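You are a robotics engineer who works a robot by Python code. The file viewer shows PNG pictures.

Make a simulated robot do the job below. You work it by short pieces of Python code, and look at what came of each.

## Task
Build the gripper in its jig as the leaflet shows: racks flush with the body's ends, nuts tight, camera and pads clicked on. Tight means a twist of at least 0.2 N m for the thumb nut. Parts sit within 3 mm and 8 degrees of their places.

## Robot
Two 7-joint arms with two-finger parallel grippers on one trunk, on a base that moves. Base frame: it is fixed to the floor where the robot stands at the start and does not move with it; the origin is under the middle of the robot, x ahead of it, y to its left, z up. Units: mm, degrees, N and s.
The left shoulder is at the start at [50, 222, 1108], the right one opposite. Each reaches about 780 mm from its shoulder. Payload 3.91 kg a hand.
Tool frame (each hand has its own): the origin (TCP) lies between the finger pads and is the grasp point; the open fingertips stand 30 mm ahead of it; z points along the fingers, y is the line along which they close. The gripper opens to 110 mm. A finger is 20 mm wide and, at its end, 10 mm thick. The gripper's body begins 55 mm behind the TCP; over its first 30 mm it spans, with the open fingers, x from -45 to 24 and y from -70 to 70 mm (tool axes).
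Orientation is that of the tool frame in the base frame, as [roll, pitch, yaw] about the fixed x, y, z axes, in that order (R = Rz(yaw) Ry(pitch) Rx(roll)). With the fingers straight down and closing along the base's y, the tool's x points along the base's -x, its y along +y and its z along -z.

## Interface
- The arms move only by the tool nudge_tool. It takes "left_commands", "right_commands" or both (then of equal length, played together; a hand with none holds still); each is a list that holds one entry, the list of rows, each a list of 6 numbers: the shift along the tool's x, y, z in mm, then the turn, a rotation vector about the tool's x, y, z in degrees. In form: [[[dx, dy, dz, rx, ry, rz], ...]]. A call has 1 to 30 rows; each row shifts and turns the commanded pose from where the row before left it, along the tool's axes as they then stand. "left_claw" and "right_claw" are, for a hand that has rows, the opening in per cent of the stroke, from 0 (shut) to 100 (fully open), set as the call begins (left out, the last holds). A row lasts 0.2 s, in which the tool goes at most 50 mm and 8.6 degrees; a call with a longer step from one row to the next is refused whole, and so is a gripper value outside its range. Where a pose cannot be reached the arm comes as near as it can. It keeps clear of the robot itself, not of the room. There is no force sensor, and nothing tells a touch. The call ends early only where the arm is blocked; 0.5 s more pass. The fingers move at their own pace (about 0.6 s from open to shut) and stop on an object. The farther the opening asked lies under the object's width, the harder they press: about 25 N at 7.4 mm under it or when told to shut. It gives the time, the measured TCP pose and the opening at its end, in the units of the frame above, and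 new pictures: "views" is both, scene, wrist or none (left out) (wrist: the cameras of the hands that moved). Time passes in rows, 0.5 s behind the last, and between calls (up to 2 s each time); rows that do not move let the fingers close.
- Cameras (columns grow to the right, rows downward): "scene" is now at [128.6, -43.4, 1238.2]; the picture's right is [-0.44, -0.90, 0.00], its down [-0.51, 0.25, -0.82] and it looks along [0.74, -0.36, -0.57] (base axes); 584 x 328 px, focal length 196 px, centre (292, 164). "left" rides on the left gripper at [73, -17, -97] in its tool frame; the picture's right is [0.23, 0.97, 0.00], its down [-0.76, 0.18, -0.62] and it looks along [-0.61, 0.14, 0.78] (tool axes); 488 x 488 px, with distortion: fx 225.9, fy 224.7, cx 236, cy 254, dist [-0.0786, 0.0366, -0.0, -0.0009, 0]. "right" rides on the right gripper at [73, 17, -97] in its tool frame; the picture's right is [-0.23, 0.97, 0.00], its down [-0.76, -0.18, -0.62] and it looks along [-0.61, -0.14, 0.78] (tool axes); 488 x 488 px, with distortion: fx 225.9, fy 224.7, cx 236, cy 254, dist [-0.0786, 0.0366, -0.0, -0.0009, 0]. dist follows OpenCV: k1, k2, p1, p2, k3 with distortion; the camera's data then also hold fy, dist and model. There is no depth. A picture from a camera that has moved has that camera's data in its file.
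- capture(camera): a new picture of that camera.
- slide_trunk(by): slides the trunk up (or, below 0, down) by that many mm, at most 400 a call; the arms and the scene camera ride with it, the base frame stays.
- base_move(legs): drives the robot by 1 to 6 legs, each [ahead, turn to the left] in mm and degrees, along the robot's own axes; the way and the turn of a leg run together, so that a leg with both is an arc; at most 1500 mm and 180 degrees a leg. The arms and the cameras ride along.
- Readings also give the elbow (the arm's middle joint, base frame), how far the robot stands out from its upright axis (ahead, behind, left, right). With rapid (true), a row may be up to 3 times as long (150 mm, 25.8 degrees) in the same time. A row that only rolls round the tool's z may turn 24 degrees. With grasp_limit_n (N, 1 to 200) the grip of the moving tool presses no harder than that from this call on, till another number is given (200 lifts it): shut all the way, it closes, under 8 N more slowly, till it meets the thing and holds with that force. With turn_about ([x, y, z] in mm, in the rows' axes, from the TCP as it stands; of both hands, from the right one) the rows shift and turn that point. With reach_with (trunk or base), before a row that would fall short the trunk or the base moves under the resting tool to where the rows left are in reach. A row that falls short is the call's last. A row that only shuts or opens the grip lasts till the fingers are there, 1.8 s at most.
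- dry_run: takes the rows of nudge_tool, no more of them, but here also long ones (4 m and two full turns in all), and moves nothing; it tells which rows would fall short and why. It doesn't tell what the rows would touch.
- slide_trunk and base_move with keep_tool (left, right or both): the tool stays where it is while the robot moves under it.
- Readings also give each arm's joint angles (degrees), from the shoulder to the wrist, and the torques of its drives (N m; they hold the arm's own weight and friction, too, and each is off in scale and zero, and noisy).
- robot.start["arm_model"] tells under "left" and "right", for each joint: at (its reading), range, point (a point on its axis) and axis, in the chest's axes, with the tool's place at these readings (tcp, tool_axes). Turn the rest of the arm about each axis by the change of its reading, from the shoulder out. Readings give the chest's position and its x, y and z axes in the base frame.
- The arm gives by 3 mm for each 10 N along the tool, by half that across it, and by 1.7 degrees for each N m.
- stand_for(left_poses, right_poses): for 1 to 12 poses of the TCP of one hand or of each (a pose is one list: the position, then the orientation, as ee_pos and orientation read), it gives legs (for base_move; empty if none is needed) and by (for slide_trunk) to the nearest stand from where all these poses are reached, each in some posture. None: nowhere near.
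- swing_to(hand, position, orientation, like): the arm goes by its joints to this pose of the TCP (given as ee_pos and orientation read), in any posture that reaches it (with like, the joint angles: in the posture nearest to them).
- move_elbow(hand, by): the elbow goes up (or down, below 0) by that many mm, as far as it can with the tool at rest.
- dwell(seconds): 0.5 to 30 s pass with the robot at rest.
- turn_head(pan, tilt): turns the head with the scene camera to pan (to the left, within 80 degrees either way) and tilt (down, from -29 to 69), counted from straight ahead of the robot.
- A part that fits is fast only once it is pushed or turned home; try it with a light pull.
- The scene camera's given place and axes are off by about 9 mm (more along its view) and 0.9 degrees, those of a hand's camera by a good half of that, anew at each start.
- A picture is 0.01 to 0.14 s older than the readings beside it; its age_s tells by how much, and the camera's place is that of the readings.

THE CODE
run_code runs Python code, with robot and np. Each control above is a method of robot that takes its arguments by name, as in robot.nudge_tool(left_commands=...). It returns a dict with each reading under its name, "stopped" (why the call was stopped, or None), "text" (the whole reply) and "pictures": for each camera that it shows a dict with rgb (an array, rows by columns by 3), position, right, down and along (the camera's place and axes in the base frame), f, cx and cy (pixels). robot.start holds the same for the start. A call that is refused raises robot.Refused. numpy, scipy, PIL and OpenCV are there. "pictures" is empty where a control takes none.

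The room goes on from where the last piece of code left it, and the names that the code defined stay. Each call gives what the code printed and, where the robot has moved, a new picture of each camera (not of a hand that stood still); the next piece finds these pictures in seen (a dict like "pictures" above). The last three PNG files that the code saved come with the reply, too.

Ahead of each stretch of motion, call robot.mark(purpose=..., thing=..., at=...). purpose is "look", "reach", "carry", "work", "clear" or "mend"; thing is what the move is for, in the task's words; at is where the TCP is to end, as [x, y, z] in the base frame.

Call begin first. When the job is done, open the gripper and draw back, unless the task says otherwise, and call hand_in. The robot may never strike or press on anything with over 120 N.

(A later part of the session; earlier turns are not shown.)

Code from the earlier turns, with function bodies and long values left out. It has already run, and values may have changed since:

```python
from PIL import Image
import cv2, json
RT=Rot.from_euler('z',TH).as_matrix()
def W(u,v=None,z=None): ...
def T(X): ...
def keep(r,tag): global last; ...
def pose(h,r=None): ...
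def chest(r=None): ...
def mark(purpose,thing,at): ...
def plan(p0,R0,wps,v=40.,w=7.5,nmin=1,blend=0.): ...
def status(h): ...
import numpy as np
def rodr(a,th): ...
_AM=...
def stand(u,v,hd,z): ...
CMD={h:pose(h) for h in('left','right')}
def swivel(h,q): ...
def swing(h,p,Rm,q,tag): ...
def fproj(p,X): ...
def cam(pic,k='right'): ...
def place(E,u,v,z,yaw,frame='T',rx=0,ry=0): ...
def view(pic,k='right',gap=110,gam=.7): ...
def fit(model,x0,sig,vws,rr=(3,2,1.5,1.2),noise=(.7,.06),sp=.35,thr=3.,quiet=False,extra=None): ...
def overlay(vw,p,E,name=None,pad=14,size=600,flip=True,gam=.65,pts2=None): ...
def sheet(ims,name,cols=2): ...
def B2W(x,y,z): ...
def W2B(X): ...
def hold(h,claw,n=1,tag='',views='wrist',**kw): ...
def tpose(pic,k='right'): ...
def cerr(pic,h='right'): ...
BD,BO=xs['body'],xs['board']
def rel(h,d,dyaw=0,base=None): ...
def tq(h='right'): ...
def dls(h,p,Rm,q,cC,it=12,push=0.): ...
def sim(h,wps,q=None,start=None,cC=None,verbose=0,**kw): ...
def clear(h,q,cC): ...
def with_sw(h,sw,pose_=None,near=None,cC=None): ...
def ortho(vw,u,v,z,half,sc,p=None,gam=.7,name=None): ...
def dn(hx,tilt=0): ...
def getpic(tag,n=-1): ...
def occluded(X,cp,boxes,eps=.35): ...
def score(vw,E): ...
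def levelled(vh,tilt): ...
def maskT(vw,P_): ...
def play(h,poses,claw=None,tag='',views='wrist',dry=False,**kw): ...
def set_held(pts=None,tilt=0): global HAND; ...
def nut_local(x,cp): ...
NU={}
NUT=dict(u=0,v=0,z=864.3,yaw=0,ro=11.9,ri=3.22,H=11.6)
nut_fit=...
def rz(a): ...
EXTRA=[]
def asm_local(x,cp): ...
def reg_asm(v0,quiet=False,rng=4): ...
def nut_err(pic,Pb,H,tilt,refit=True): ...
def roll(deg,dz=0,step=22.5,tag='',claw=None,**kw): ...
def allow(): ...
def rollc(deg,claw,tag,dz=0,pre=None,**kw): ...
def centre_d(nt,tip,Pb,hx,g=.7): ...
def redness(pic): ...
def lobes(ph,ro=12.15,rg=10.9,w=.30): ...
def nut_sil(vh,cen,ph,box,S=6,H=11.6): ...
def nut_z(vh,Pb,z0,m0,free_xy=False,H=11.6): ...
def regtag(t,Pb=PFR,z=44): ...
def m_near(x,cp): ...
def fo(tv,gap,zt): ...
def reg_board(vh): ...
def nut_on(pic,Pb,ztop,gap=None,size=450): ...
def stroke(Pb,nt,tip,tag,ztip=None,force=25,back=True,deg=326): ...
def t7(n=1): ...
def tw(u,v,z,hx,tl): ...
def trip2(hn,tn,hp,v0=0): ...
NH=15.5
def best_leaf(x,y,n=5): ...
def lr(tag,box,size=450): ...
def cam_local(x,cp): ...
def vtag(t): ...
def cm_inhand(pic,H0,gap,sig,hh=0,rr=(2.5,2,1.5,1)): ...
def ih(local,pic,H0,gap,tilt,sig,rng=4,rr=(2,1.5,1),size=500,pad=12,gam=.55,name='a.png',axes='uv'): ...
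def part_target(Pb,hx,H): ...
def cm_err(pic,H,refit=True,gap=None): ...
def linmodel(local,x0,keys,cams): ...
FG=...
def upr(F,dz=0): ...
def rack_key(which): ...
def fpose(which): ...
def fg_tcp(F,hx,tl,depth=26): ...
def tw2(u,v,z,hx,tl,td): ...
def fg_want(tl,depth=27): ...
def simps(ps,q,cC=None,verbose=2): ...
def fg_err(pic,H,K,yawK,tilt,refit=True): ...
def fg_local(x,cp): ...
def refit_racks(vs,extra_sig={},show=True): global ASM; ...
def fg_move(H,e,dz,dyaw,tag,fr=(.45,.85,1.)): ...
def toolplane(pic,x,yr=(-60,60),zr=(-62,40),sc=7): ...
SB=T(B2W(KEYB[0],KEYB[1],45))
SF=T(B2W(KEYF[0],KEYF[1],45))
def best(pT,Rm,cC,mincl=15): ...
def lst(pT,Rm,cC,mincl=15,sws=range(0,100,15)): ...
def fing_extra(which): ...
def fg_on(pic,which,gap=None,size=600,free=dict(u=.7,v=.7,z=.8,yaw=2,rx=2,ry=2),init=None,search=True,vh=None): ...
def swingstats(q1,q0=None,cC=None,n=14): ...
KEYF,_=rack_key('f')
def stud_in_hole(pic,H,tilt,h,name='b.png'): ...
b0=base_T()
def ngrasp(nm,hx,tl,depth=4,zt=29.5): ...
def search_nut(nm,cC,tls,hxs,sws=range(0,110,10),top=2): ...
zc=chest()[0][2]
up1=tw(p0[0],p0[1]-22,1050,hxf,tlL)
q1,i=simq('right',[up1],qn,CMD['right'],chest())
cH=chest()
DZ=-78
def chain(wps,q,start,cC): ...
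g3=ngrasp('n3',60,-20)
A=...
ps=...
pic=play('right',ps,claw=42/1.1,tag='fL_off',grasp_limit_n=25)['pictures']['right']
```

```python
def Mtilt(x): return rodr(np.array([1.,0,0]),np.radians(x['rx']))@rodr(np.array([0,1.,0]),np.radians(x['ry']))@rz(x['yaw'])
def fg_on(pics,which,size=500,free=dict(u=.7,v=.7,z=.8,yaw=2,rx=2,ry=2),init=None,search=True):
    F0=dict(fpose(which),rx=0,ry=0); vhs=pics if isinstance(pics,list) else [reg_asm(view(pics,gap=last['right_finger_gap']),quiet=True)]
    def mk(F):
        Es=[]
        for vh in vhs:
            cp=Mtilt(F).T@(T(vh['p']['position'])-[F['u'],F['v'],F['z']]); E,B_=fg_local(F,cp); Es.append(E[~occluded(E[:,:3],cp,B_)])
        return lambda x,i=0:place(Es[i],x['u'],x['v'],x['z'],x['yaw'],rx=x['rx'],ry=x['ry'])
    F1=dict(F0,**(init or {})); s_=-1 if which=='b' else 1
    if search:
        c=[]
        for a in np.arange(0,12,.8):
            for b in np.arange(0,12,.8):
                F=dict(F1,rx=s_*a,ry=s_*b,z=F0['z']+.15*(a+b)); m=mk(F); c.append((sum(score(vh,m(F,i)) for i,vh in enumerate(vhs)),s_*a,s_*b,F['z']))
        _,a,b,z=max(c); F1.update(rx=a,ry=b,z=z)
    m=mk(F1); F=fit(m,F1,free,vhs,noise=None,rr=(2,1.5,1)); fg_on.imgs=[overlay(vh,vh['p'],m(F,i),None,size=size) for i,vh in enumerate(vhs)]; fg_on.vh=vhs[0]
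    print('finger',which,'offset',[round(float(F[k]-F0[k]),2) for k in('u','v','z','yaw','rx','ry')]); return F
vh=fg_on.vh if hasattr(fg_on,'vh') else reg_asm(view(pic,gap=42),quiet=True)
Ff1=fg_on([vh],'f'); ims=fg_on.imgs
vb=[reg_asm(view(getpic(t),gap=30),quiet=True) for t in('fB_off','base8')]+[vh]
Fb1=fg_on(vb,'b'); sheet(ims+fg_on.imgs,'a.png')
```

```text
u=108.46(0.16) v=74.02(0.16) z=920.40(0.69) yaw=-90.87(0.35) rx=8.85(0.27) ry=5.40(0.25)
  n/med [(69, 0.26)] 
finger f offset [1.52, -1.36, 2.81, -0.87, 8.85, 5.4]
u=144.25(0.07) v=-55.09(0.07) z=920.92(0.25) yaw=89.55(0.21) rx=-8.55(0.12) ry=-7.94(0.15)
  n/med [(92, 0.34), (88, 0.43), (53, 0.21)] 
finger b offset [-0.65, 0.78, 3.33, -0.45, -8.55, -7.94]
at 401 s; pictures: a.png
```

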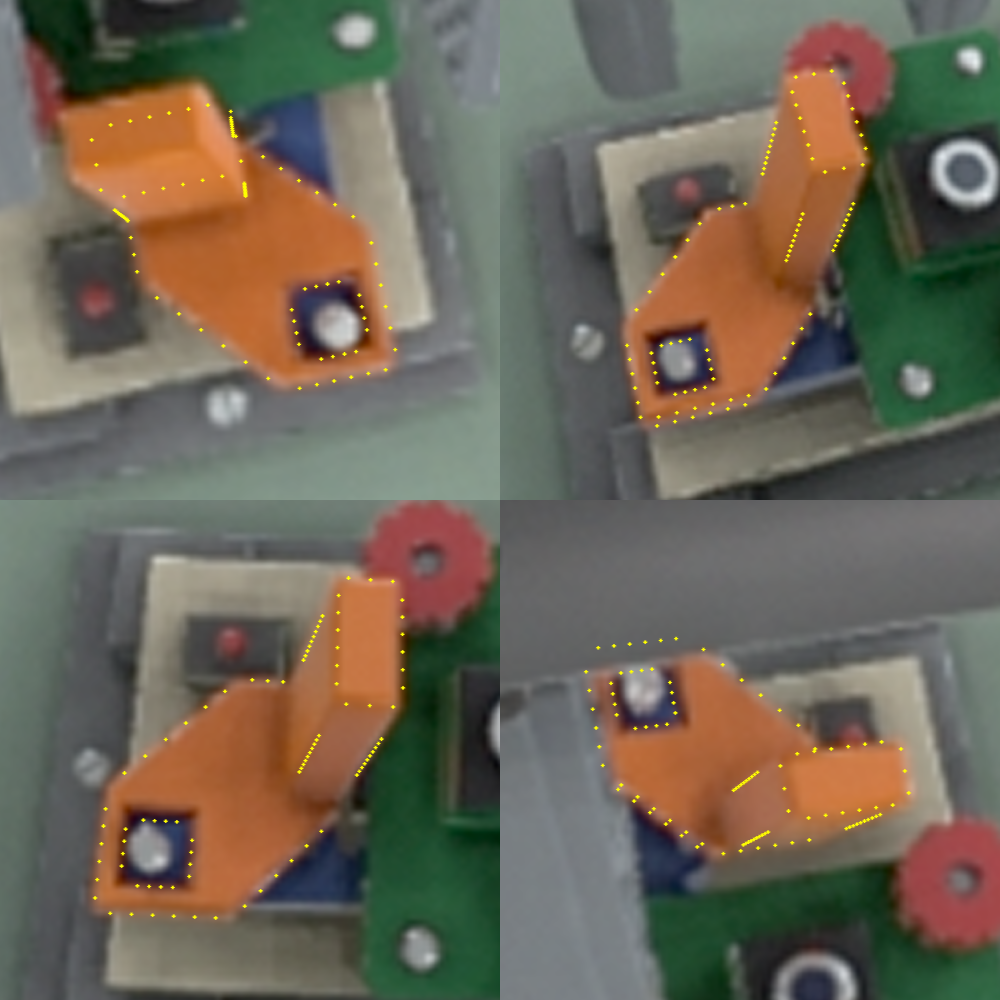

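```python
def boxpts(b,s=2.):
    g=[np.linspace(b[2*i],b[2*i+1],max(2,int(np.ceil((b[2*i+1]-b[2*i])/s))+1)) for i in range(3)]; P_=np.stack(np.meshgrid(*g,indexing='ij'),-1).reshape(-1,3)
    on=sum((np.isclose(P_[:,i],b[2*i])|np.isclose(P_[:,i],b[2*i+1])) for i in range(3))>0; return P_[on]
def fpts(F,pad=False):
    F=dict({'rx':0,'ry':0},**F); L=np.vstack([boxpts((FG['ux']-5.05,FG['ux']+5.05,FG['uy']-10,FG['uy']+10,0,57.5)),boxpts((-10,14,-10,10,-1,0)),boxpts((12,32,8,31,-1,0))])
    return L@Mtilt(F).T+[F['u'],F['v'],F['z']]
Ff1=dict(Ff1,rx=11,ry=8)
def obstacles(lean=(1,1)):
    O=[fpts(fpose('b')),fpts(fpose('f'))]+([fpts(Fb1)] if lean[0] else [])+([fpts(Ff1)] if lean[1] else [])
    o=T(B2W(0,0,0)); O+=[boxpts(b,3)+o for b in[(-13,13,-13,13,25,49),(-7,7,-7,7,49,57),(21,46,5,29,27,43),(-46,-21,-29,-5,27,43)]]
    return np.vstack(O)
def hclear(pT,Rm,gap,O):
    """pT: camera-derived TCP in table axes"""
    L=(O-pT)@(RT.T@Rm)-[-1.4,-.3,2.8]; L[:,1]=abs(L[:,1]); g=gap/2; d=1e9
    for b in[(-10,10,g,g+10,0,30),(-11,11,g,g+14.5,-55,0),(-13,13,g,g+18,-55,-42),(-45,24,0,70,-125,-57),(50,100,0,50,-135,-80)]:
        lo=np.array(b[0::2]); hi=np.array(b[1::2]); q=np.maximum(lo-L,L-hi); sd=np.linalg.norm(np.maximum(q,0),axis=1)+np.minimum(q.max(1),0); d=min(d,sd.min())
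    return d
OB=obstacles(); cL=stand(*b0,zc+DZ)
def on_stud(S,hx,tl,ztop=54.5): return np.array([S[0],S[1],BD['z']+ztop-4])-(dn(hx,tl)@np.array([-1.4,0,29.5]))@RT
for nm,S,tl in(('f',SF,-18),('b',SB,-36)):
    for hx in range(-180,180,15):
        p=on_stud(S,hx,tl); o=lst(p,dn(hx,tl),cL,sws=range(0,80,10))
        print(nm,hx,round(hclear(p,dn(hx,tl),31,OB),1),max(o) if o else None)
print([ (hx,round(hclear(np.array([SF[0],SF[1],BD['z']+45+32.8])-(dn(hx,0)@np.array([-1.4,-.3,0]))@RT,dn(hx,0),28,OB),1)) for hx in range(-125,5,5)])
```

```text
f -180 -6.5 (33, 60, 58, 117, [-8, 108, -16, 83, 124, -55, 139])
f -165 -5.6 (44, 70, 31, 106, [-14, 101, -3, 77, 120, -65, 124])
f -150 -3.0 (36, 70, 29, 101, [-30, 101, 13, 71, 123, -71, 106])
f -135 -1.5 (27, 60, 49, 100, [-39, 108, 14, 65, 134, -73, 86])
f -120 1.0 (20, 50, 67, 105, [-46, 114, 12, 59, 143, -76, 67])
f -105 5.5 (13, 40, 84, 114, [-52, 120, 8, 53, 151, -80, 49])
f -90 8.2 (9, 40, 88, 112, [-57, 122, 14, 49, 148, -84, 35])
f -75 8.0 (6, 30, 104, 113, [-60, 128, 7, 46, 154, -85, 19])
f -60 8.8 (5, 30, 109, 116, [-61, 129, 8, 46, 150, -86, 7])
f -45 9.6 (6, 30, 114, 120, [-60, 131, 9, 48, 146, -86, -5])
f -30 9.4 (8, 30, 118, 126, [-58, 132, 8, 52, 141, -83, -16])
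f -15 5.0 (11, 30, 123, 133, [-55, 133, 6, 57, 137, -79, -27])
f 0 -0.1 (14, 30, 125, 141, [-52, 133, 4, 63, 133, -75, -37])
f 15 -1.0 (17, 40, 114, 134, [-49, 128, 10, 70, 120, -75, -43])
f 30 -3.9 (19, 50, 96, 126, [-47, 122, 17, 76, 107, -76, -51])
f 45 -6.8 (25, 50, 96, 120, [-41, 121, 12, 82, 103, -71, -62])
f 60 -7.2 (28, 60, 71, 116, [-38, 114, 17, 87, 93, -73, -72])
f 75 -6.5 (35, 60, 70, 113, [-31, 112, 9, 91, 91, -68, -85])
f 90 -2.4 (41, 70, 42, 112, [-25, 104, 11, 94, 84, -70, -100])
f 105 2.3 (44, 70, 41, 114, [-14, 103, -1, 96, 85, -65, -116])
f 120 8.1 (38, 70, 42, 105, [-4, 103, -12, 96, 89, -61, -134])
f 135 3.5 (18, 70, 40, 101, [4, 103, -19, 94, 94, -57, -154])
f 150 -2.4 (10, 30, 125, 101, [-20, 129, -27, 92, 146, -32, 162])
f 165 -6.5 (24, 40, 103, 106, [-16, 121, -24, 88, 140, -40, 148])
b -180 0.0 (23, 50, 19, 46, [32, 124, -68, 122, 141, -22, 125])
b -165 -1.0 (13, 20, 43, 36, [-6, 134, -54, 114, -151, -34, 55])
b -150 -0.9 (10, 10, 54, 35, [-19, 137, -50, 106, -148, -48, 43])
b -135 -3.3 (18, 60, 22, 41, [29, 110, -57, 98, 146, -61, 83])
b -120 -7.2 (18, 60, 30, 53, [14, 107, -40, 91, 146, -71, 72])
b -105 -6.7 (29, 70, 16, 66, [3, 99, -22, 85, 135, -85, 67])
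b -90 -7.1 (24, 60, 45, 79, [-29, 106, 2, 80, 140, -88, 51])
b -75 -7.2 (21, 60, 49, 80, [-43, 109, 17, 78, 136, -94, 41])
b -60 0.4 (19, 50, 79, 83, [-47, 117, 13, 77, 138, -93, 27])
b -45 -0.0 (19, 40, 105, 87, [-47, 126, 8, 78, 139, -91, 14])
b -30 -7.2 (18, 40, 105, 93, [-48, 129, 10, 82, 133, -90, 6])
b -15 -7.1 (16, 50, 103, 101, [-50, 124, 21, 87, 119, -95, 3])
b 0 -6.5 (17, 50, 105, 109, [-49, 126, 20, 94, 112, -93, -4])
b 15 -3.6 (20, 50, 105, 101, [-46, 126, 19, 101, 105, -91, -10])
b 30 -1.5 (20, 50, 105, 93, [-43, 127, 17, 109, 97, -88, -16])
b 45 -1.5 (22, 60, 86, 87, [-43, 118, 23, 117, 83, -93, -23])
b 60 1.0 (26, 60, 83, 83, [-36, 116, 16, 125, 75, -89, -32])
b 75 4.4 (30, 60, 79, 80, [-25, 114, 5, 132, 66, -85, -41])
b 90 6.4 (34, 60, 73, 79, [-10, 113, -12, 137, 56, -78, -53])
b 105 5.6 (40, 70, 26, 66, [28, 106, -47, 141, 47, -75, -73])
b 120 6.1 (36, 70, 16, 53, [48, 111, -69, 142, 45, -62, -91])
b 135 7.1 (27, 60, 27, 41, [40, 120, -67, 140, 46, -41, -103])
b 150 5.9 (21, 50, 31, 34, [30, 126, -65, 135, 52, -20, -121])
b 165 5.1 (8, 20, 43, 36, [-2, 139, -56, 129, -99, -15, 28])
[(-125, np.float64(-1.9)), (-120, np.float64(-0.7)), (-115, np.float64(0.8)), (-110, np.float64(2.4)), (-105, np.float64(4.4)), (-100, np.float64(6.5)), (-95, np.float64(7.1)), (-90, np.float64(7.6)), (-85, np.float64(7.9)), (-80, np.float64(7.8)), (-75, np.float64(7.8)), (-70, np.float64(7.8)), (-65, np.float64(7.7)), (-60, np.float64(7.6)), (-55, np.float64(7.6)), (-50, np.float64(7.6)), (-45, np.float64(7.6)), (-40, np.float64(7.6)), (-35, np.float64(7.6)), (-30, np.float64(7.7)), (-25, np.float64(7.5)), (-20, np.float64(6.1)), (-15, np.float64(4.5)), (-10, np.float64(2.7)), (-5, np.float64(0.9)), (0, np.float64(-1.0))]
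at 401 s; pictures: none, as the robot has not moved
```

```python
qn=np.array(last['right_joint angles'],float); cH=chest(); zc=cH[0][2]; DZ=-85; cL=stand(*b0,zc+DZ); print(zc)
for t3,hx3 in((-14,64),(-16,64),(-16,70)):
  for sw in (60,68):
    g3=ngrasp('n3',hx3,t3); A=tw(228,150,1178,78,-28); qa=with_sw('right',sw,A,near=np.array([10,125,-20,90,110,-75,-100.])); st=swingstats(qa,qn)
    WB_=[tw(400,195,1184,70,-26),tw(497,205,1150,hx3,t3-3)]
    qb,m1=chain(WB_,qa,A,cH); Bs=(WB_[-1][0]+[0,0,DZ],WB_[-1][1])
    q3,m2=chain([tw(g3[0],g3[1]-6,g3[2]+60,hx3,t3),tw(*g3,hx3,t3)],qb,Bs,cL)
    pf=on_stud(SF,-22,t3)
    WR=[tw(g3[0]-2,g3[1]-4,1000,hx3,t3),tw(485,190,1175,60,-25),tw(380,180,1190,55,-28),tw(250,150,1175,40,-22),tw(125,95,1060,0,t3),tw(pf[0],pf[1],pf[2]+60,-22,t3),tw(*pf,-22,t3)]
    q4,m3=chain(WR,q3,tw(*g3,hx3,t3),cL)
    print(t3,hx3,sw,st,m1.round().tolist(),m2.round().tolist(),q3.round().astype(int).tolist(),'| back',m3.round().tolist(),q4.round().astype(int).tolist(),round(swivel('right',q4)))
```

```text
1234.8
-14 64 60 (67, 54, 1044, 68) [68.0, 28.0, 21.0, 67.0, -0.0] [19.0, 19.0, 17.0, 56.0, -0.0] [56, 101, -103, 38, 127, -56, -155] | back [27.0, 19.0, 13.0, 58.0, -0.0] [-51, 133, 0, 60, 142, -76, -22] 28
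-14 64 68 (67, 70, 1048, 53) [68.0, 28.0, 22.0, 70.0, -0.0] [20.0, 19.0, 17.0, 56.0, -0.0] [60, 101, -105, 38, 124, -56, -155] | back [27.0, 19.0, 15.0, 58.0, -0.0] [-51, 130, 5, 60, 137, -78, -20] 34
-16 64 60 (67, 54, 1044, 68) [69.0, 30.0, 24.0, 67.0, -0.0] [29.0, 21.0, 20.0, 52.0, -0.0] [55, 103, -102, 43, 123, -52, -152] | back [36.0, 21.0, 12.0, 54.0, -0.0] [-53, 134, 1, 57, 143, -78, -23] 26
-16 64 68 (67, 70, 1048, 53) [67.0, 30.0, 24.0, 70.0, -0.0] [29.0, 21.0, 21.0, 53.0, -0.0] [60, 103, -104, 43, 120, -53, -151] | back [36.0, 21.0, 13.0, 55.0, -0.0] [-53, 132, 5, 57, 139, -80, -21] 31
-16 70 60 (67, 54, 1044, 68) [66.0, 34.0, 17.0, 67.0, -0.0] [31.0, 25.0, 13.0, 52.0, -0.0] [59, 103, -104, 43, 124, -52, -159] | back [39.0, 25.0, 12.0, 54.0, -0.0] [-53, 134, 1, 57, 144, -78, -23] 26
-16 70 68 (67, 70, 1048, 53) [64.0, 34.0, 18.0, 70.0, -0.0] [32.0, 25.0, 14.0, 53.0, -0.0] [63, 104, -106, 43, 121, -53, -158] | back [39.0, 25.0, 13.0, 55.0, -0.0] [-53, 132, 5, 57, 139, -80, -21] 31
at 401 s; pictures: none, as the robot has not moved
```

```python
t3,hx3=-16,66; g3=ngrasp('n3',hx3,t3); mark('reach','thumb nut',W(*g3))
A=tw(228,150,1178,78,-28); qa=with_sw('right',66,A,near=np.array([10,125,-20,90,110,-75,-100.])); print(qa.round(),swingstats(qa))
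swing('right',*A,qa,'n3_A')
qn=np.array(last['right_joint angles'],float); cH=chest(); zc=cH[0][2]; DZ=1150-zc; cL=stand(*b0,1150)
WB_=[tw(400,195,1186,72,-26),tw(497,205,1152,hx3,t3-3)]
qb,m1=chain(WB_,qn,CMD['right'],cH); Bs=(WB_[-1][0]+[0,0,DZ],WB_[-1][1]); q3,m2=chain([tw(g3[0],g3[1]-6,g3[2]+60,hx3,t3),tw(*g3,hx3,t3)],qb,Bs,cL); print(zc,m1.round(),m2.round(),q3.round())
ps=plan(*CMD['right'],WB_,42,7,1,.8); t=play('right',ps,dry=True)
if 'every row' in t and m1[0]>30 and m2[0]>22:
    pic=play('right',ps,claw=34/1.1,tag='n3_top')['pictures']['right']; print(clear('right',np.array(last['right_joint angles'],float),chest()),swivel('right',np.array(last['right_joint angles'],float)))
```

```text
[  15.  117.  -26.   86.   91.  -73. -111.] (67, 66, 1047, 57)
right t=403.6 T=[ 227.7  149.8 1177.8] err=[-0.3 -0.2 -0.2] rot=[-0.3 -0.   0.1] gap=42.0 elbow=[ 426.9 -124.4 1360.1] q=[17, 116, -25, 86, 89, -75, -111] stop=None
1235.3 [65. 31. 22. 70. -0.] [30. 22. 18. 53. -0.] [  61.  103. -105.   43.  120.  -53. -154.]
every row is in reach
right t=405.7 T=[ 496.9  205.1 1153.9] err=[-0.1  0.1  1.9] rot=[ 0.1  0.3 -0. ] gap=34.1 elbow=[ 478.7 -139.1 1319.3] q=[46, 115, -63, 48, 103, -75, -150] stop=None
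(np.float64(67.03694842315406), np.float64(30.353034939809277), array([ 478.9, -140.4, 1318.7])) 69.94305825454865
at 406 s; pictures: scene, right
```

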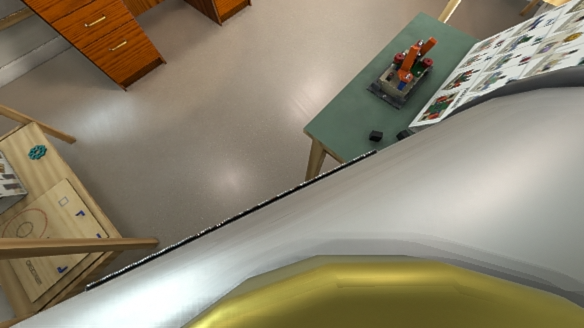

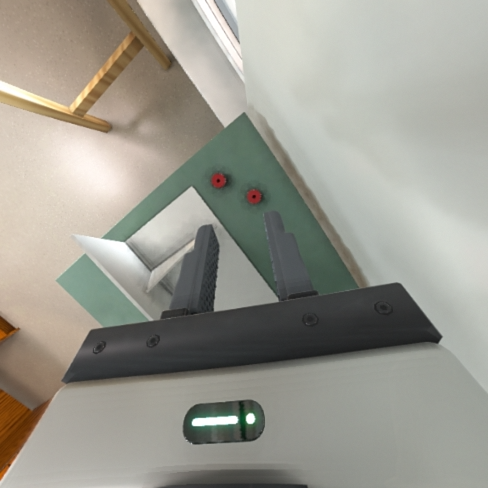

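```python
c=cam(pic,'right')
def ln(a,b,n=12): return [W(*(np.array(a)+(np.array(b)-a)*s)) for s in np.linspace(0,1,n)]
im=cv2.resize((255*(pic['rgb']/255.)**.8).astype(np.uint8),None,fx=2.5,fy=2.5,interpolation=cv2.INTER_CUBIC)
for a,b in[((376,290,1114),(376,100,1114)),((376,290,1114),(229,290,852)),((415,215,852),(335,215,1040)),((415,215,852),(415,50,852)),((596,320,850),(596,100,850)),((440,290,850),(440,100,850))]:
    for uv in fproj(c,np.array(ln(a,b))): cv2.circle(im,tuple(int(x*2.5) for x in uv),2,(255,255,0),-1)
for nm in('n3','n4'): cv2.circle(im,tuple(int(x*2.5) for x in fproj(c,W(NU[nm]['u'],NU[nm]['v'],NU[nm]['z'])[None])[0]),3,(0,255,255),-1)
Image.fromarray(im[200:850,100:950]).save('a.png'); print(last['text'][-420:])
```

```text
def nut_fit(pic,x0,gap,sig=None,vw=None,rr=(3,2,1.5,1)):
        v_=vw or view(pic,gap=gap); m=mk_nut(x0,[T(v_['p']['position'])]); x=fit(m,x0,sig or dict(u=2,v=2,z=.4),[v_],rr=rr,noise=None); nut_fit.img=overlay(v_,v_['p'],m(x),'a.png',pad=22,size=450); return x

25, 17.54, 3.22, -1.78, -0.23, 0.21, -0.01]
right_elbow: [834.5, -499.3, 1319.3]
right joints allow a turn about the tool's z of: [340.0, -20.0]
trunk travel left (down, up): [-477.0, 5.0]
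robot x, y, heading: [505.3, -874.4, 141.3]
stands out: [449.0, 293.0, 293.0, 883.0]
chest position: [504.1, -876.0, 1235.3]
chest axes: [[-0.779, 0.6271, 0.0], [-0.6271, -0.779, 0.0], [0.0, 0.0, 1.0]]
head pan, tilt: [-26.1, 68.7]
at 406 s; pictures: a.png
```

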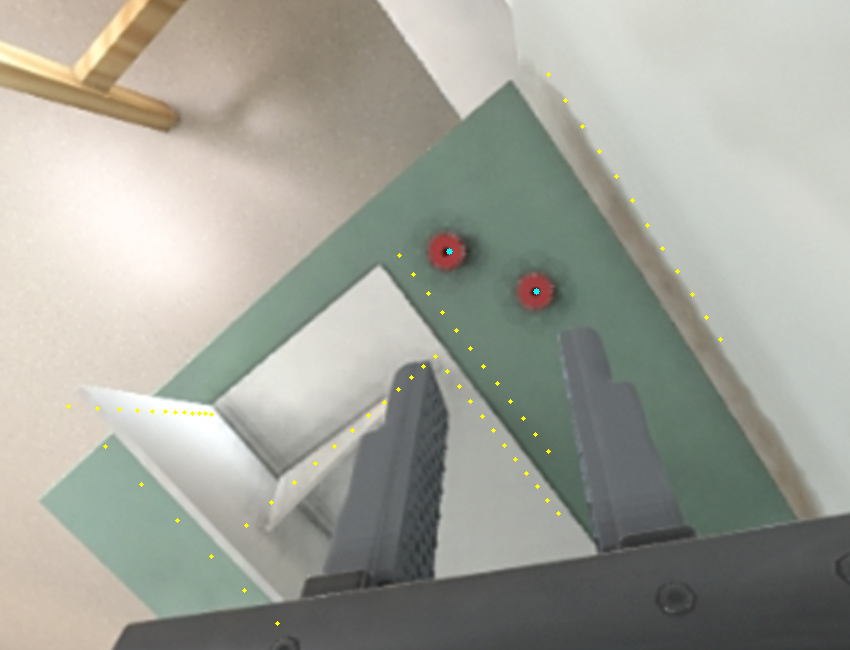

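```python
c0=chest()[0].copy(); r=keep(robot.slide_trunk(by=float(round(DZ))),'trunk'); dzr=chest()[0]-c0; print(dzr,r['stopped'])
CMD['right']=(CMD['right'][0]+[0,0,dzr[2]],CMD['right'][1]); CMD['left']=pose('left'); status('right'); print(last['stands out'])
qn=np.array(last['right_joint angles'],float); wps=[tw(g3[0],g3[1]-6,g3[2]+80,hx3,t3),tw(g3[0],g3[1]-3,g3[2]+28,hx3,t3)]
q3,m2=chain(wps+[tw(*g3,hx3,t3)],qn,CMD['right'],chest()); print(m2.round(),q3.round())
ps=plan(*CMD['right'],wps,36,7,1,.8); t=play('right',ps,dry=True)
if 'every row' in t and m2[0]>22:
    pic=play('right',ps,tag='n3_pre')['pictures']['right']; cerr(pic); N3=nut_fit(pic,NU['n3'],34); print(clear('right',np.array(last['right_joint angles'],float),chest()))
```

```text
[  0.    0.7 -84.9] None
right t=407.2 T=[ 499.1  204.  1070.6] err=[ 2.1 -1.   3.5] rot=[ 0.3  0.2 -0. ] gap=34.1 elbow=[ 476.2 -140.8 1237.5] q=[43, 116, -63, 48, 106, -74, -150] stop=None
[449.0, 293.0, 293.0, 883.0]
[31. 22. 19. 53. -0.] [  61.  104. -105.   44.  120.  -53. -153.]
every row is in reach
right t=408.9 T=[504.9 199.3 917. ] err=[ 0.9 -0.8 -0.2] rot=[-0.1  0.  -0.2] gap=34.1 elbow=[ 473.5 -126.4 1181.9] q=[60, 107, -97, 47, 114, -57, -151] stop=None
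  true-cmd [1.34, 1.68, 0.12] [0.0, -0.05, -0.23]
z=864.74(0.37) u=505.96(0.11) v=209.72(0.10)
  n/med [(44, 0.25)] 
(np.float64(46.599068536034125), np.float64(20.940234225831432), array([ 473.5, -123.5, 1183.2]))
at 409 s; pictures: scene, right, left, a.png
```

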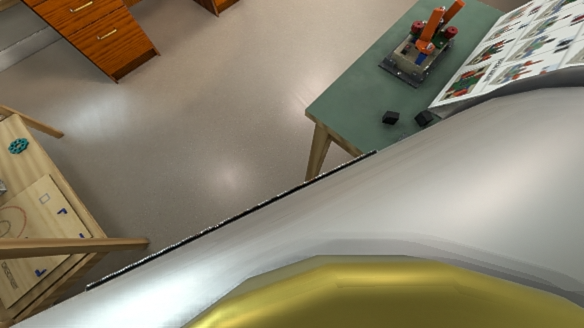

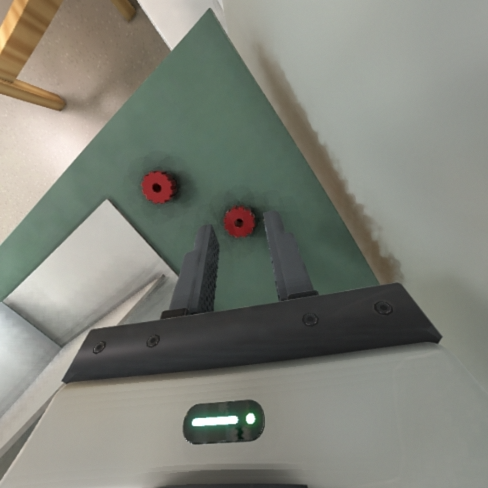

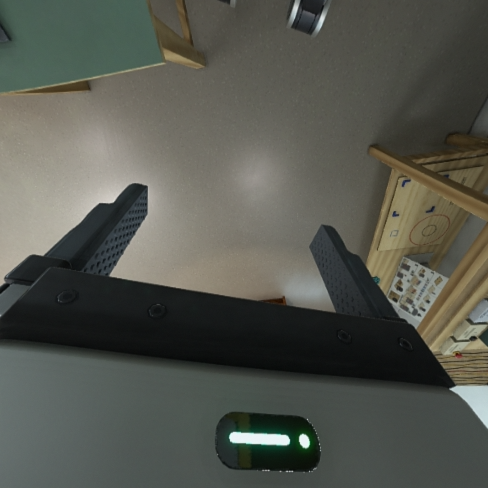

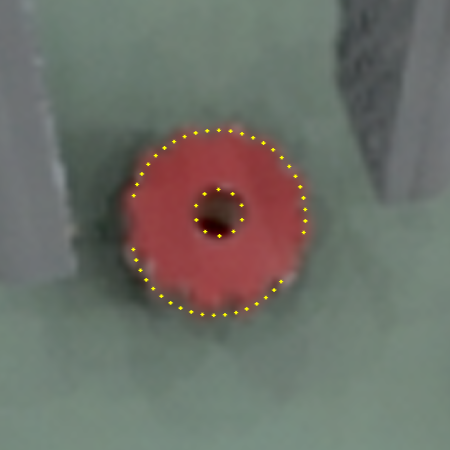

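```python
N4=nut_fit(pic,NU['n4'],34); NU['n3']=N3; NU['n4']=N4
def take_nut(pic,nm,hx,tl,tag,depth=4,zt=29.5,gap=34):
    d=ngrasp(nm,hx,tl,depth,zt)-T(tpose(pic)[0]); print('d',d)
    pic=play('right',[rel('right',[d[0],d[1]*min(1,f+.3),d[2]*f]) for f in(.5,.87,1)],tag=tag+'_at')['pictures']['right']
    w=(dn(0,tl)@np.array([-1.4,0,zt]))@RT; H0=dict(NUT,u=w[0],v=.3,z=w[2]+depth); print('want',round(H0['u'],1),round(H0['z'],1))
    H=ih(nut_local,pic,H0,gap,tl,dict(u=1.5,v=1.5,z=.5),rng=3,size=450,pad=20,gam=.7); im1=ih.img
    if not(abs(H['u']-H0['u'])<2.5 and abs(H['v'])<3): print('OFF'); return H,None
    pic=hold('right',0,tag=tag+'_grip',grasp_limit_n=25)['pictures']['right']
    H=ih(nut_local,pic,dict(H,v=.3),last['right_finger_gap'],tl,dict(u=1,v=.5,z=.3),rng=0,size=450,pad=20,gam=.7); sheet([im1,ih.img],'a.png'); return H,pic
H3,pic=take_nut(pic,'n3',hx3,t3,'n3')
```

```text
z=864.51(0.35) u=471.78(0.16) v=269.80(0.09)
  n/med [(51, 0.31)] 
d [ -2.1   1.8 -27.8]
right t=409.7 T=[503.4 202.1 889.3] err=[ 1.6  0.3 -0.1] rot=[-0.  -0.1 -0.1] gap=34.1 elbow=[ 464.5 -116.  1171.6] q=[62, 104, -104, 45, 118, -53, -152] stop=None
want 6.8 -24.7
u=7.39(0.13) v=0.20(0.08) z=-24.86(0.39)
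  n/med [(49, 0.38)] 
right t=410.3 T=[503.3 202.1 889.5] err=[1.5 0.2 0.1] rot=[-0.  -0.1 -0.1] gap=23.4 elbow=[ 464.5 -116.  1171.6] q=[62, 104, -104, 45, 118, -53, -152] stop=None
u=7.29(0.11) v=-0.15(0.11) z=-24.90(0.28)
  n/med [(33, 0.38)]
at 410 s; pictures: scene, right, a.png
```

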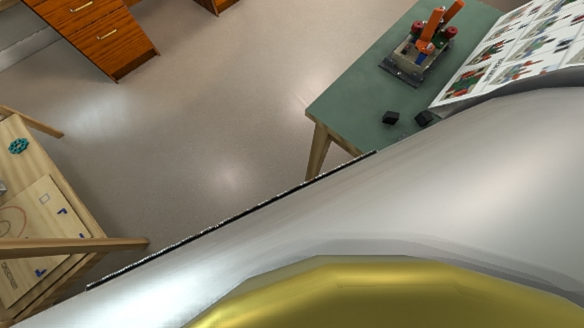

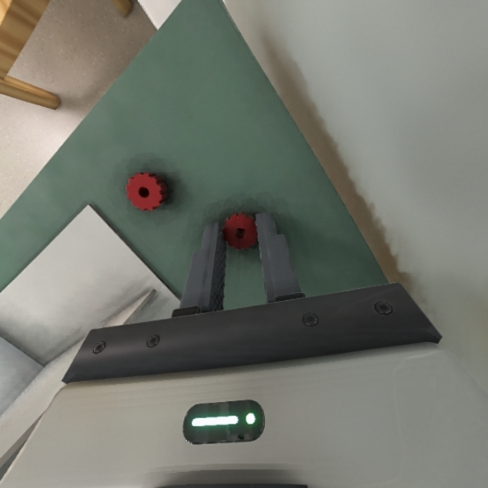

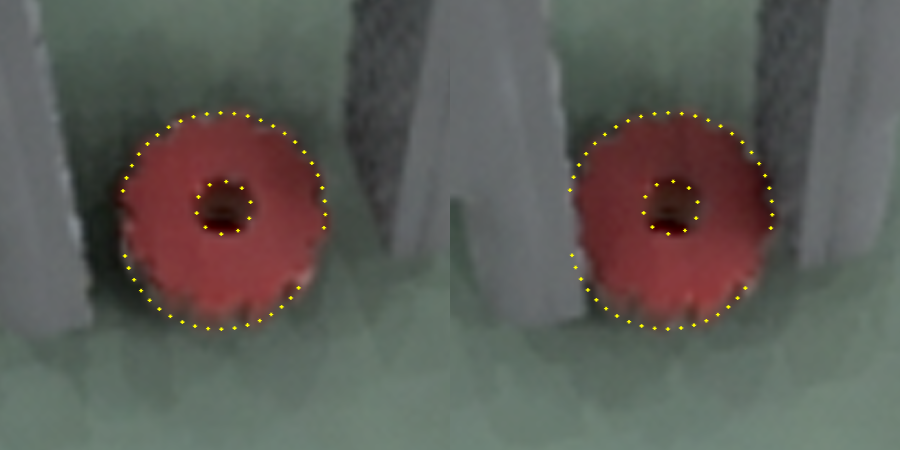

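```python
hxn=-24; STF=np.array([KEYF[0]+.5,KEYF[1]-.3,47.07]); pf=part_target(STF+[0,0,NH],hxn,H3); print(pf)
p0=T(CMD['right'][0]); qn=np.array(last['right_joint angles'],float)
set_held([(H3['u']+a,b,H3['z']-15.5) for a in(-12,12) for b in(-12,12)],t3)
WR=[tw(p0[0],p0[1]-2,990,hx3,t3),tw(487,190,1185,62,-24),tw(380,180,1198,55,-28),tw(255,150,1180,36,-22),tw(135,95,1075,-4,t3),tw(pf[0],pf[1],pf[2]+52,hxn,t3)]
q4,m3=chain(WR+[tw(pf[0],pf[1],pf[2]-8,hxn,t3)],qn,CMD['right'],chest()); print(m3.round(),q4.round())
ps=plan(*CMD['right'],WR,42,7.5,1,1.); print(len(ps)); print(simps(ps,qn,verbose=2)[1:]); t=play('right',ps,dry=True)
```

```text
[100.8  78.2 971.1]
[40. 24. 13. 55. -0.] [-53. 131.   6.  57. 139. -80. -19.]
22
   [502, 201, 910] 66 [60, 106, -98, 47, 115, -56, -151] sw 53 el [471, -121, 1180] 43 24 0.0
   [501, 199, 993] 66 [55, 112, -79, 50, 106, -68, -149] sw 65 el [484, -136, 1208] 60 25 0.0
   [495, 195, 1076] 64 [47, 118, -63, 53, 101, -75, -145] sw 71 el [488, -149, 1240] 58 32 0.0
   [487, 191, 1157] 63 [38, 121, -48, 51, 99, -82, -144] sw 74 el [477, -155, 1270] 69 43 0.0
   [431, 185, 1192] 58 [28, 124, -39, 57, 98, -84, -131] sw 70 el [459, -158, 1296] 87 55 0.0
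   [349, 172, 1193] 50 [14, 125, -27, 63, 100, -88, -112] sw 64 el [423, -148, 1314] 118 38 0.0
   [272, 153, 1180] 38 [-4, 126, -13, 60, 107, -93, -94] sw 57 el [371, -132, 1320] 119 78 0.0
   [219, 133, 1148] 24 [-16, 127, -7, 60, 114, -94, -74] sw 51 el [335, -123, 1318] 120 109 0.0
   [175, 113, 1110] 9 [-26, 129, -2, 60, 121, -93, -55] sw 46 el [305, -116, 1309] 120 131 0.0
   [134, 95, 1071] -5 [-35, 130, 2, 59, 129, -91, -38] sw 41 el [275, -110, 1296] 121 148 0.0
   [107, 81, 1033] -20 [-44, 132, 5, 57, 135, -89, -23] sw 37 el [250, -106, 1280] 121 152 0.0
   [101, 78, 1023] -24 [-46, 132, 5, 56, 137, -88, -20] sw 36 el [244, -105, 1275] 121 152 0.0
(np.float64(42.76168871915664), np.float64(24.283383018337986))
every row is in reach
at 410 s; pictures: scene
```

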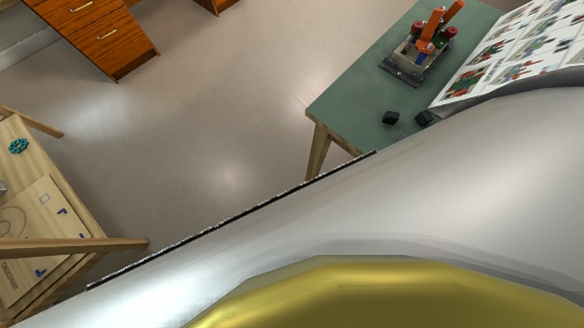

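```python
mark('carry','thumb nut',W(pf[0],pf[1],pf[2]-7))
pic=play('right',ps,tag='n3_hover')['pictures']['right']
def held_mask(v0,H,tilt):
    tp,Rl=levelled(v0,tilt); maskT(v0,[tp+Rl@[H['u']+13*np.cos(a),H['v']+13*np.sin(a),H['z']+c] for a in np.arange(12)*np.pi/6 for c in(1,-13)]); return v0
def lean_mask(v0,Fs):
    for F in Fs:
        Mm=Mtilt(F); o=np.array([F['u'],F['v'],F['z']])
        maskT(v0,[o+Mm@np.array([a,b,c]) for a in(20.5,34.5) for b in(8,32) for c in(0,59)])
    return v0
H3b=ih(nut_local,pic,H3,23.4,t3,dict(u=.5,v=.4,z=.3),rng=0,size=450,pad=20,gam=.7)
vh=reg_asm(lean_mask(held_mask(view(pic,gap=23.4),H3,t3),[Fb1,Ff1])); sheet([ih.img,overlay(vh,vh['p'],reg_asm.E,None,size=450)],'a.png')
Image.fromarray(ortho(vh,SF[0],SF[1],BD['z']+47,25,14)).save('b.png')
```

```text
right t=415.2 T=[ 102.7   79.2 1025.1] err=[1.9 1.1 2. ] rot=[-0.2  0.1 -0.1] gap=23.4 elbow=[ 248.2 -103.2 1273.7] q=[-46, 131, 7, 56, 136, -89, -20] stop=None
u=7.55(0.10) v=0.13(0.10) z=-24.84(0.28)
  n/med [(30, 0.31)] 
u=125.79(0.05) v=9.41(0.07) z=884.28(0.27) yaw=0.01(0.06)
  n/med [(119, 0.35)]
at 415 s; pictures: scene, right, a.png, b.png
```

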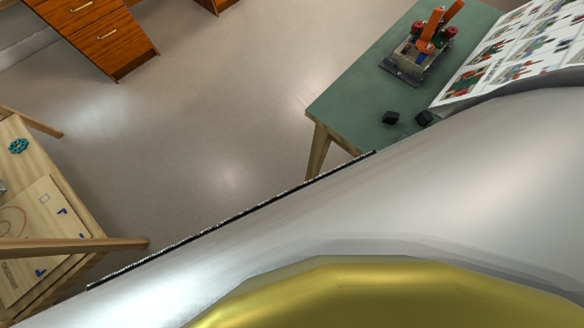

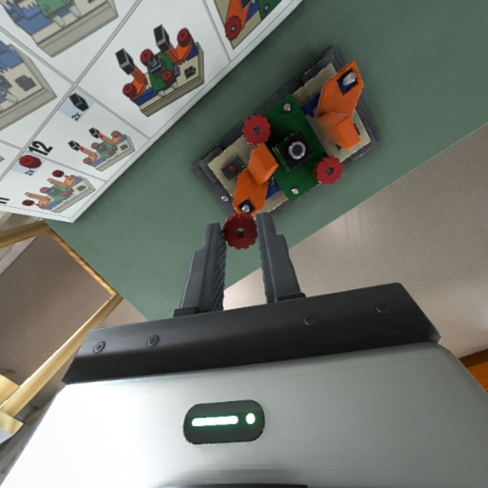

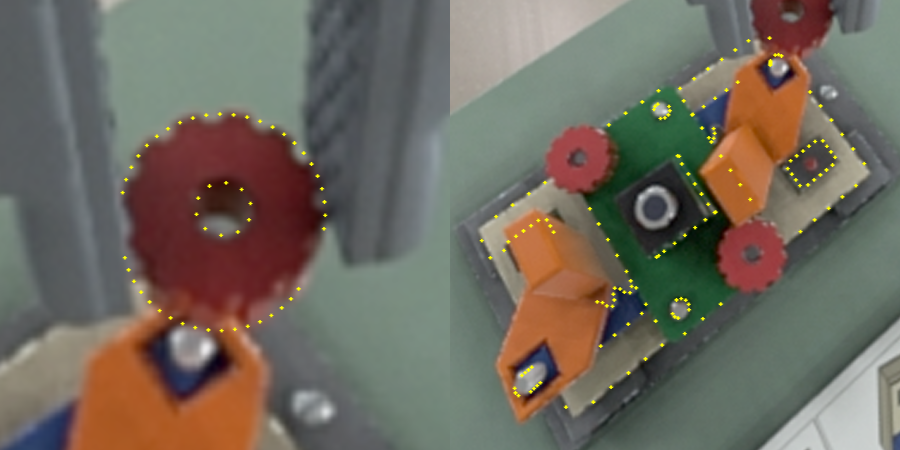

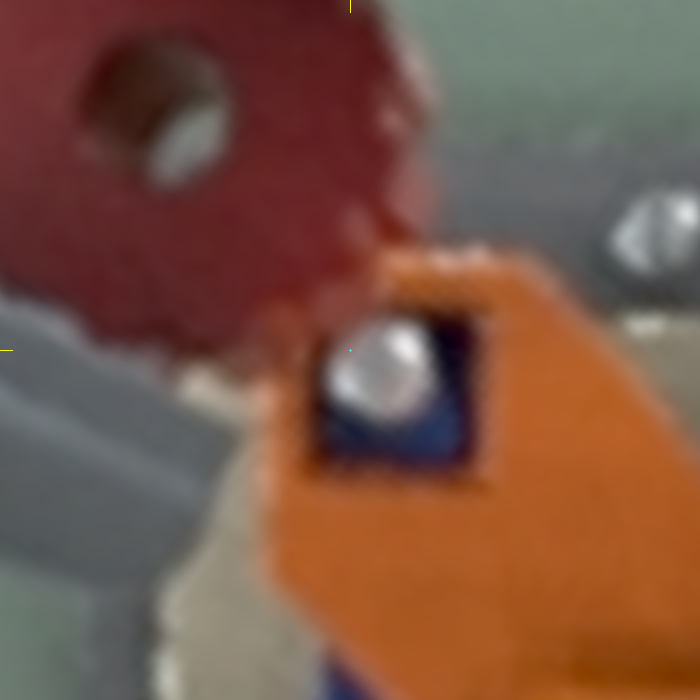

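```python
vA=vh; vB=reg_asm(lean_mask(view(getpic('fL_off'),gap=42),[Fb1,Ff1]))
ims=[]
for v_ in (vA,vB):
    im=ortho(v_,SF[0],SF[1],BD['z']+47,12,25); cpT=T(v_['p']['position']); los=(cpT[:2]-SF[:2])/(cpT[2]-BD['z']-47); print(los)
    for dz in (0,13):
        c_=np.array([1.4,-.5])+los*dz; cv2.circle(im,(int(300+c_[0]*25),int(300-c_[1]*25)),int(2.9*25),(255,255,0) if dz==0 else (0,255,255),1)
    ims.append(im)
sheet(ims,'a.png')
```

```text
u=124.99(0.09) v=9.00(0.08) z=883.31(0.44) yaw=-0.04(0.09)
  n/med [(96, 0.32)] 
[ 0.2 -0.1]
[ 0.2 -0.2]
at 415 s; pictures: a.png
```

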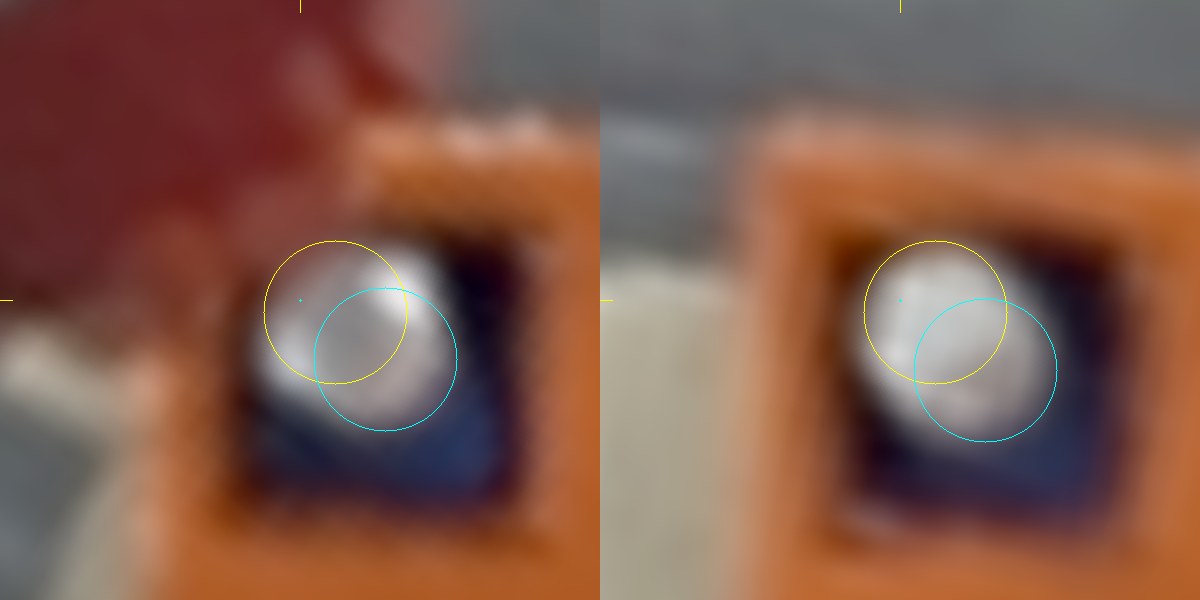

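```python
STF=np.array([KEYF[0]+1.25,KEYF[1]-.45,47.07]); H3=dict(H3,u=7.42,v=0.0,z=-24.87)
def nerr(pic,Pb,H,tilt,leans,refit=True):
    gap=last['right_finger_gap']; im=np.zeros((450,450,3),np.uint8)
    if refit: ih(nut_local,pic,H,gap,tilt,dict(u=.5,v=.4,z=.3),rng=0,size=450,pad=20,gam=.7); im=ih.img
    vh=reg_asm(lean_mask(held_mask(view(pic,gap=gap),H,tilt),leans)); tp,Rl=levelled(vh,tilt)
    bot=W2B(W(tp+Rl@[H['u'],H['v'],H['z']-NH])); e=(np.array(Pb)-bot)[:2]; h=bot[2]-Pb[2]
    print('err',e.round(2).tolist(),'h',round(h,2),'lean',np.degrees(Rl[:2,2]).round(2).tolist(),'tcp-cmd',(tp-T(CMD['right'][0])).round(2).tolist())
    sheet([im,overlay(vh,vh['p'],reg_asm.E,None,size=450)],'a.png'); nerr.vh=vh; return e,h
e,h=nerr(pic,STF,H3,t3,[Fb1,Ff1],refit=False)
print(hclear(part_target(STF+[0,0,NH+3],hxn,H3),dn(hxn,t3),24,OB))
pic=play('right',[rel('right',[e[0],e[1],-(h-3)*f]) for f in(.3,.7,.92,1)],tag='n3_s1')['pictures']['right']; e,h=nerr(pic,STF,H3,t3,[Fb1,Ff1])
```

```text
u=125.79(0.05) v=9.40(0.07) z=884.27(0.27) yaw=0.01(0.06)
  n/med [(120, 0.35)] 
err [-0.02, -1.8] h 53.56 lean [0.17, 0.29] tcp-cmd [0.72, 1.78, 1.53]
7.036186682675799
right t=416.5 T=[102.4  76.5 973. ] err=[1.6 0.1 0.4] rot=[-0.1  0.   0.1] gap=23.4 elbow=[ 242.3  -97.1 1254. ] q=[-52, 130, 9, 58, 135, -82, -18] stop=None
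u=7.55(0.10) v=0.20(0.11) z=-24.73(0.27)
  n/med [(32, 0.34)] 
u=126.30(0.04) v=10.08(0.05) z=883.44(0.17) yaw=0.08(0.05)
  n/med [(109, 0.25)] 
err [0.68, 0.88] h 2.25 lean [0.12, 0.13] tcp-cmd [-0.01, 0.78, 0.78]
at 416 s; pictures: scene, right, a.png
```

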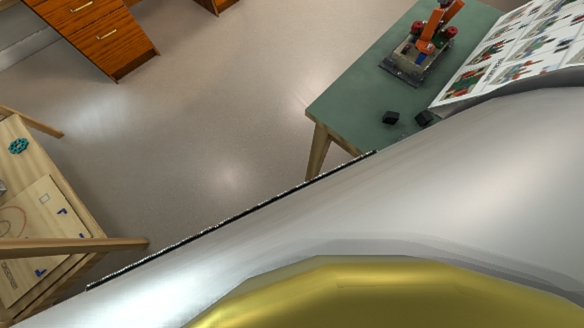

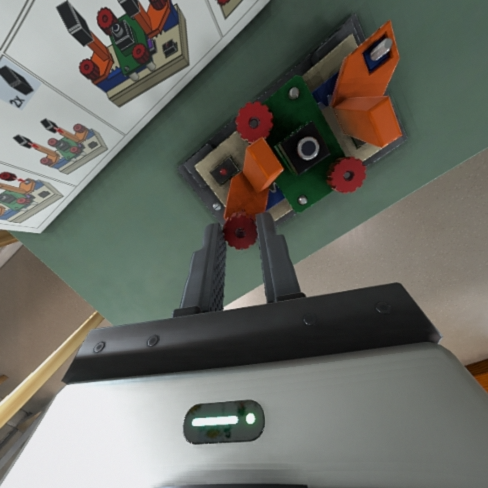

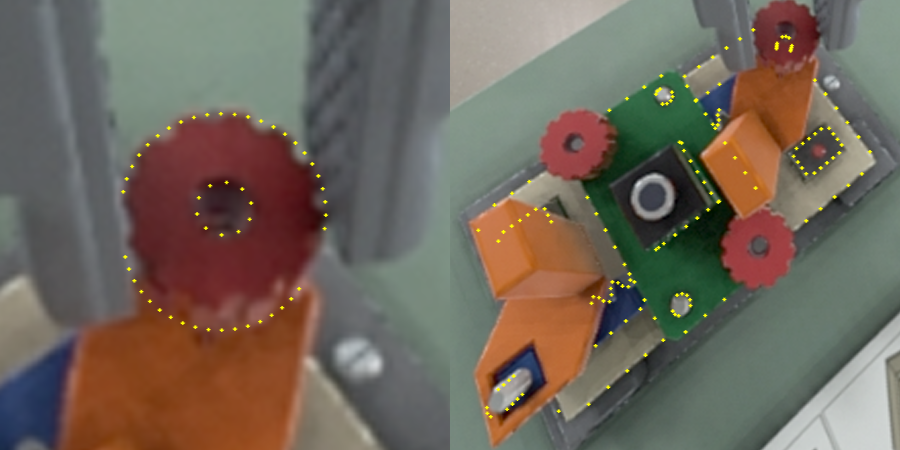

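```python
H3=dict(H3,u=7.52,v=.12,z=-24.8)
pic=play('right',[rel('right',[.55,.75,-.6]),rel('right',[.55,.75,-2.8]),rel('right',[.55,.75,-4.8])],tag='n3_in1')['pictures']['right']; tq(); e,h=nerr(pic,STF,H3,t3,[Fb1,Ff1])
```

```text
right t=417.3 T=[101.9  77.5 969. ] err=[0.5 0.4 1.2] rot=[-0.1  0.   0.1] gap=23.4 elbow=[ 244.5  -96.6 1251.5] q=[-53, 130, 9, 58, 135, -82, -18] stop=None
  torques [10.47, 10.4, 2.47, -3.35, -0.05, -0.18, 0.0]
u=7.39(0.11) v=0.11(0.11) z=-24.73(0.28)
  n/med [(29, 0.38)] 
u=125.01(0.04) v=9.58(0.05) z=882.84(0.16) yaw=0.09(0.05)
  n/med [(110, 0.24)] 
err [0.32, -0.48] h -1.47 lean [0.12, 0.3] tcp-cmd [-0.33, 1.44, 1.78]
at 417 s; pictures: scene, right, a.png
```

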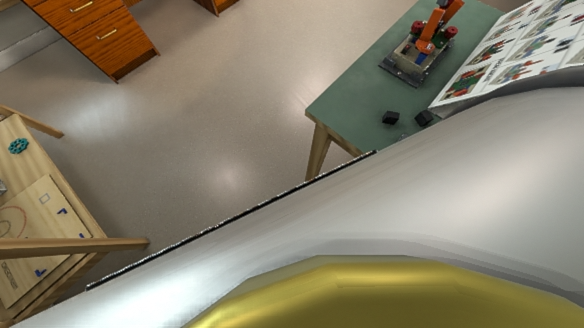

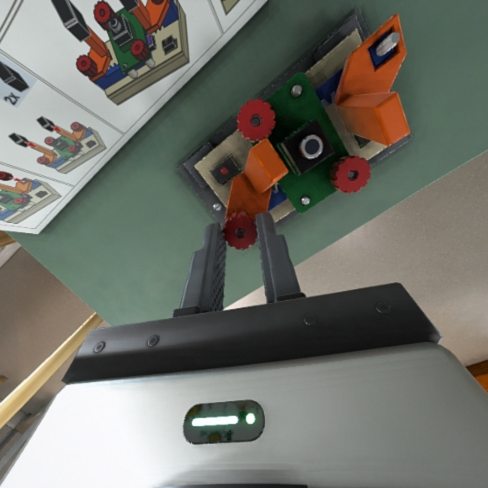

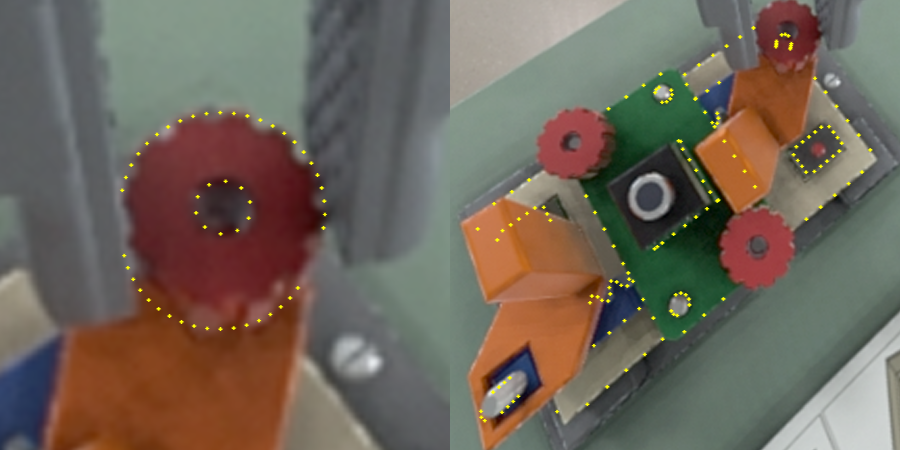

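```python
pic=play('right',[rel('right',[.3,-.45,-.8]),rel('right',[.3,-.45,-3])],tag='n3_in2')['pictures']['right']; tq(); e,h=nerr(pic,STF,H3,t3,[Fb1,Ff1])
```

```text
right t=418.1 T=[102.9  76.6 967.4] err=[ 1.2 -0.1  2.6] rot=[-0.1  0.   0.1] gap=23.4 elbow=[ 242.6  -92.6 1246.3] q=[-53, 129, 9, 58, 135, -82, -18] stop=None
  torques [10.28, 10.88, 2.56, -3.45, -0.01, -0.25, -0.04]
u=7.52(0.10) v=-0.04(0.11) z=-24.74(0.27)
  n/med [(33, 0.31)] 
u=125.83(0.04) v=8.95(0.05) z=883.21(0.17) yaw=0.12(0.05)
  n/med [(112, 0.29)] 
err [-0.21, 0.03] h -4.53 lean [0.15, 0.3] tcp-cmd [-0.08, 1.39, 1.73]
at 418 s; pictures: scene, a.png
```

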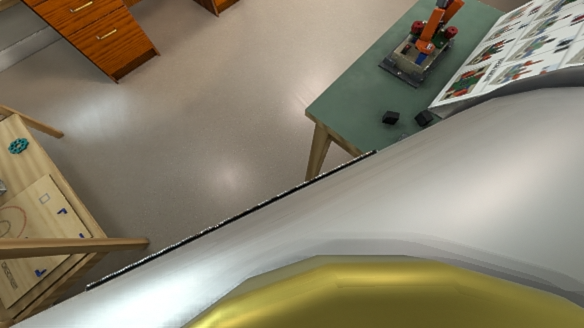

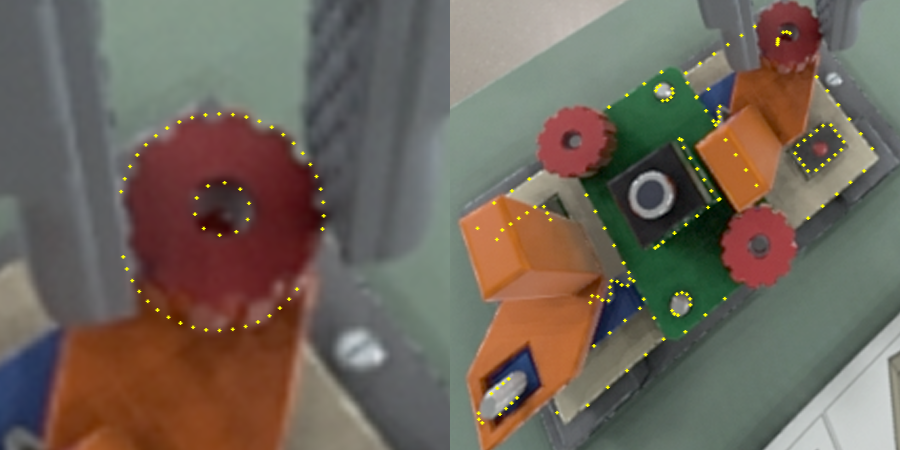

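```python
pic=play('right',[rel('right',[0,0,-2.3]),rel('right',[0,0,-4.5])],tag='n3_in3')['pictures']['right']; tq(); e,h=nerr(pic,STF,H3,t3,[Fb1,Ff1])
Ff2=fg_on([dict(nerr.vh,m=held_mask(view(pic,gap=23.4),H3,t3)['m'])],'f'); Image.fromarray(fg_on.imgs[0]).save('b.png')
```

```text
right t=418.8 T=[100.9  76.8 964.3] err=[-0.7  0.1  4. ] rot=[-0.1  0.   0.2] gap=23.4 elbow=[ 240.6  -93.9 1249. ] q=[-53, 129, 9, 58, 135, -81, -18] stop=None
  torques [8.42, 9.22, 2.16, -2.65, 0.19, -0.01, -0.05]
u=7.69(0.10) v=0.41(0.10) z=-24.74(0.28)
  n/med [(30, 0.37)] 
u=125.73(0.04) v=9.65(0.05) z=884.49(0.14) yaw=0.08(0.05)
  n/med [(102, 0.25)] 
err [0.39, 0.14] h -6.93 lean [0.05, 0.08] tcp-cmd [-0.75, 1.11, 3.82]
u=107.88(0.16) v=74.70(0.18) z=922.27(0.40) yaw=-90.77(0.34) rx=7.94(0.19) ry=5.64(0.17)
  n/med [(50, 0.18)] 
finger f offset [0.94, -0.68, 4.68, -0.77, 7.94, 5.64]
at 419 s; pictures: scene, a.png, b.png
```

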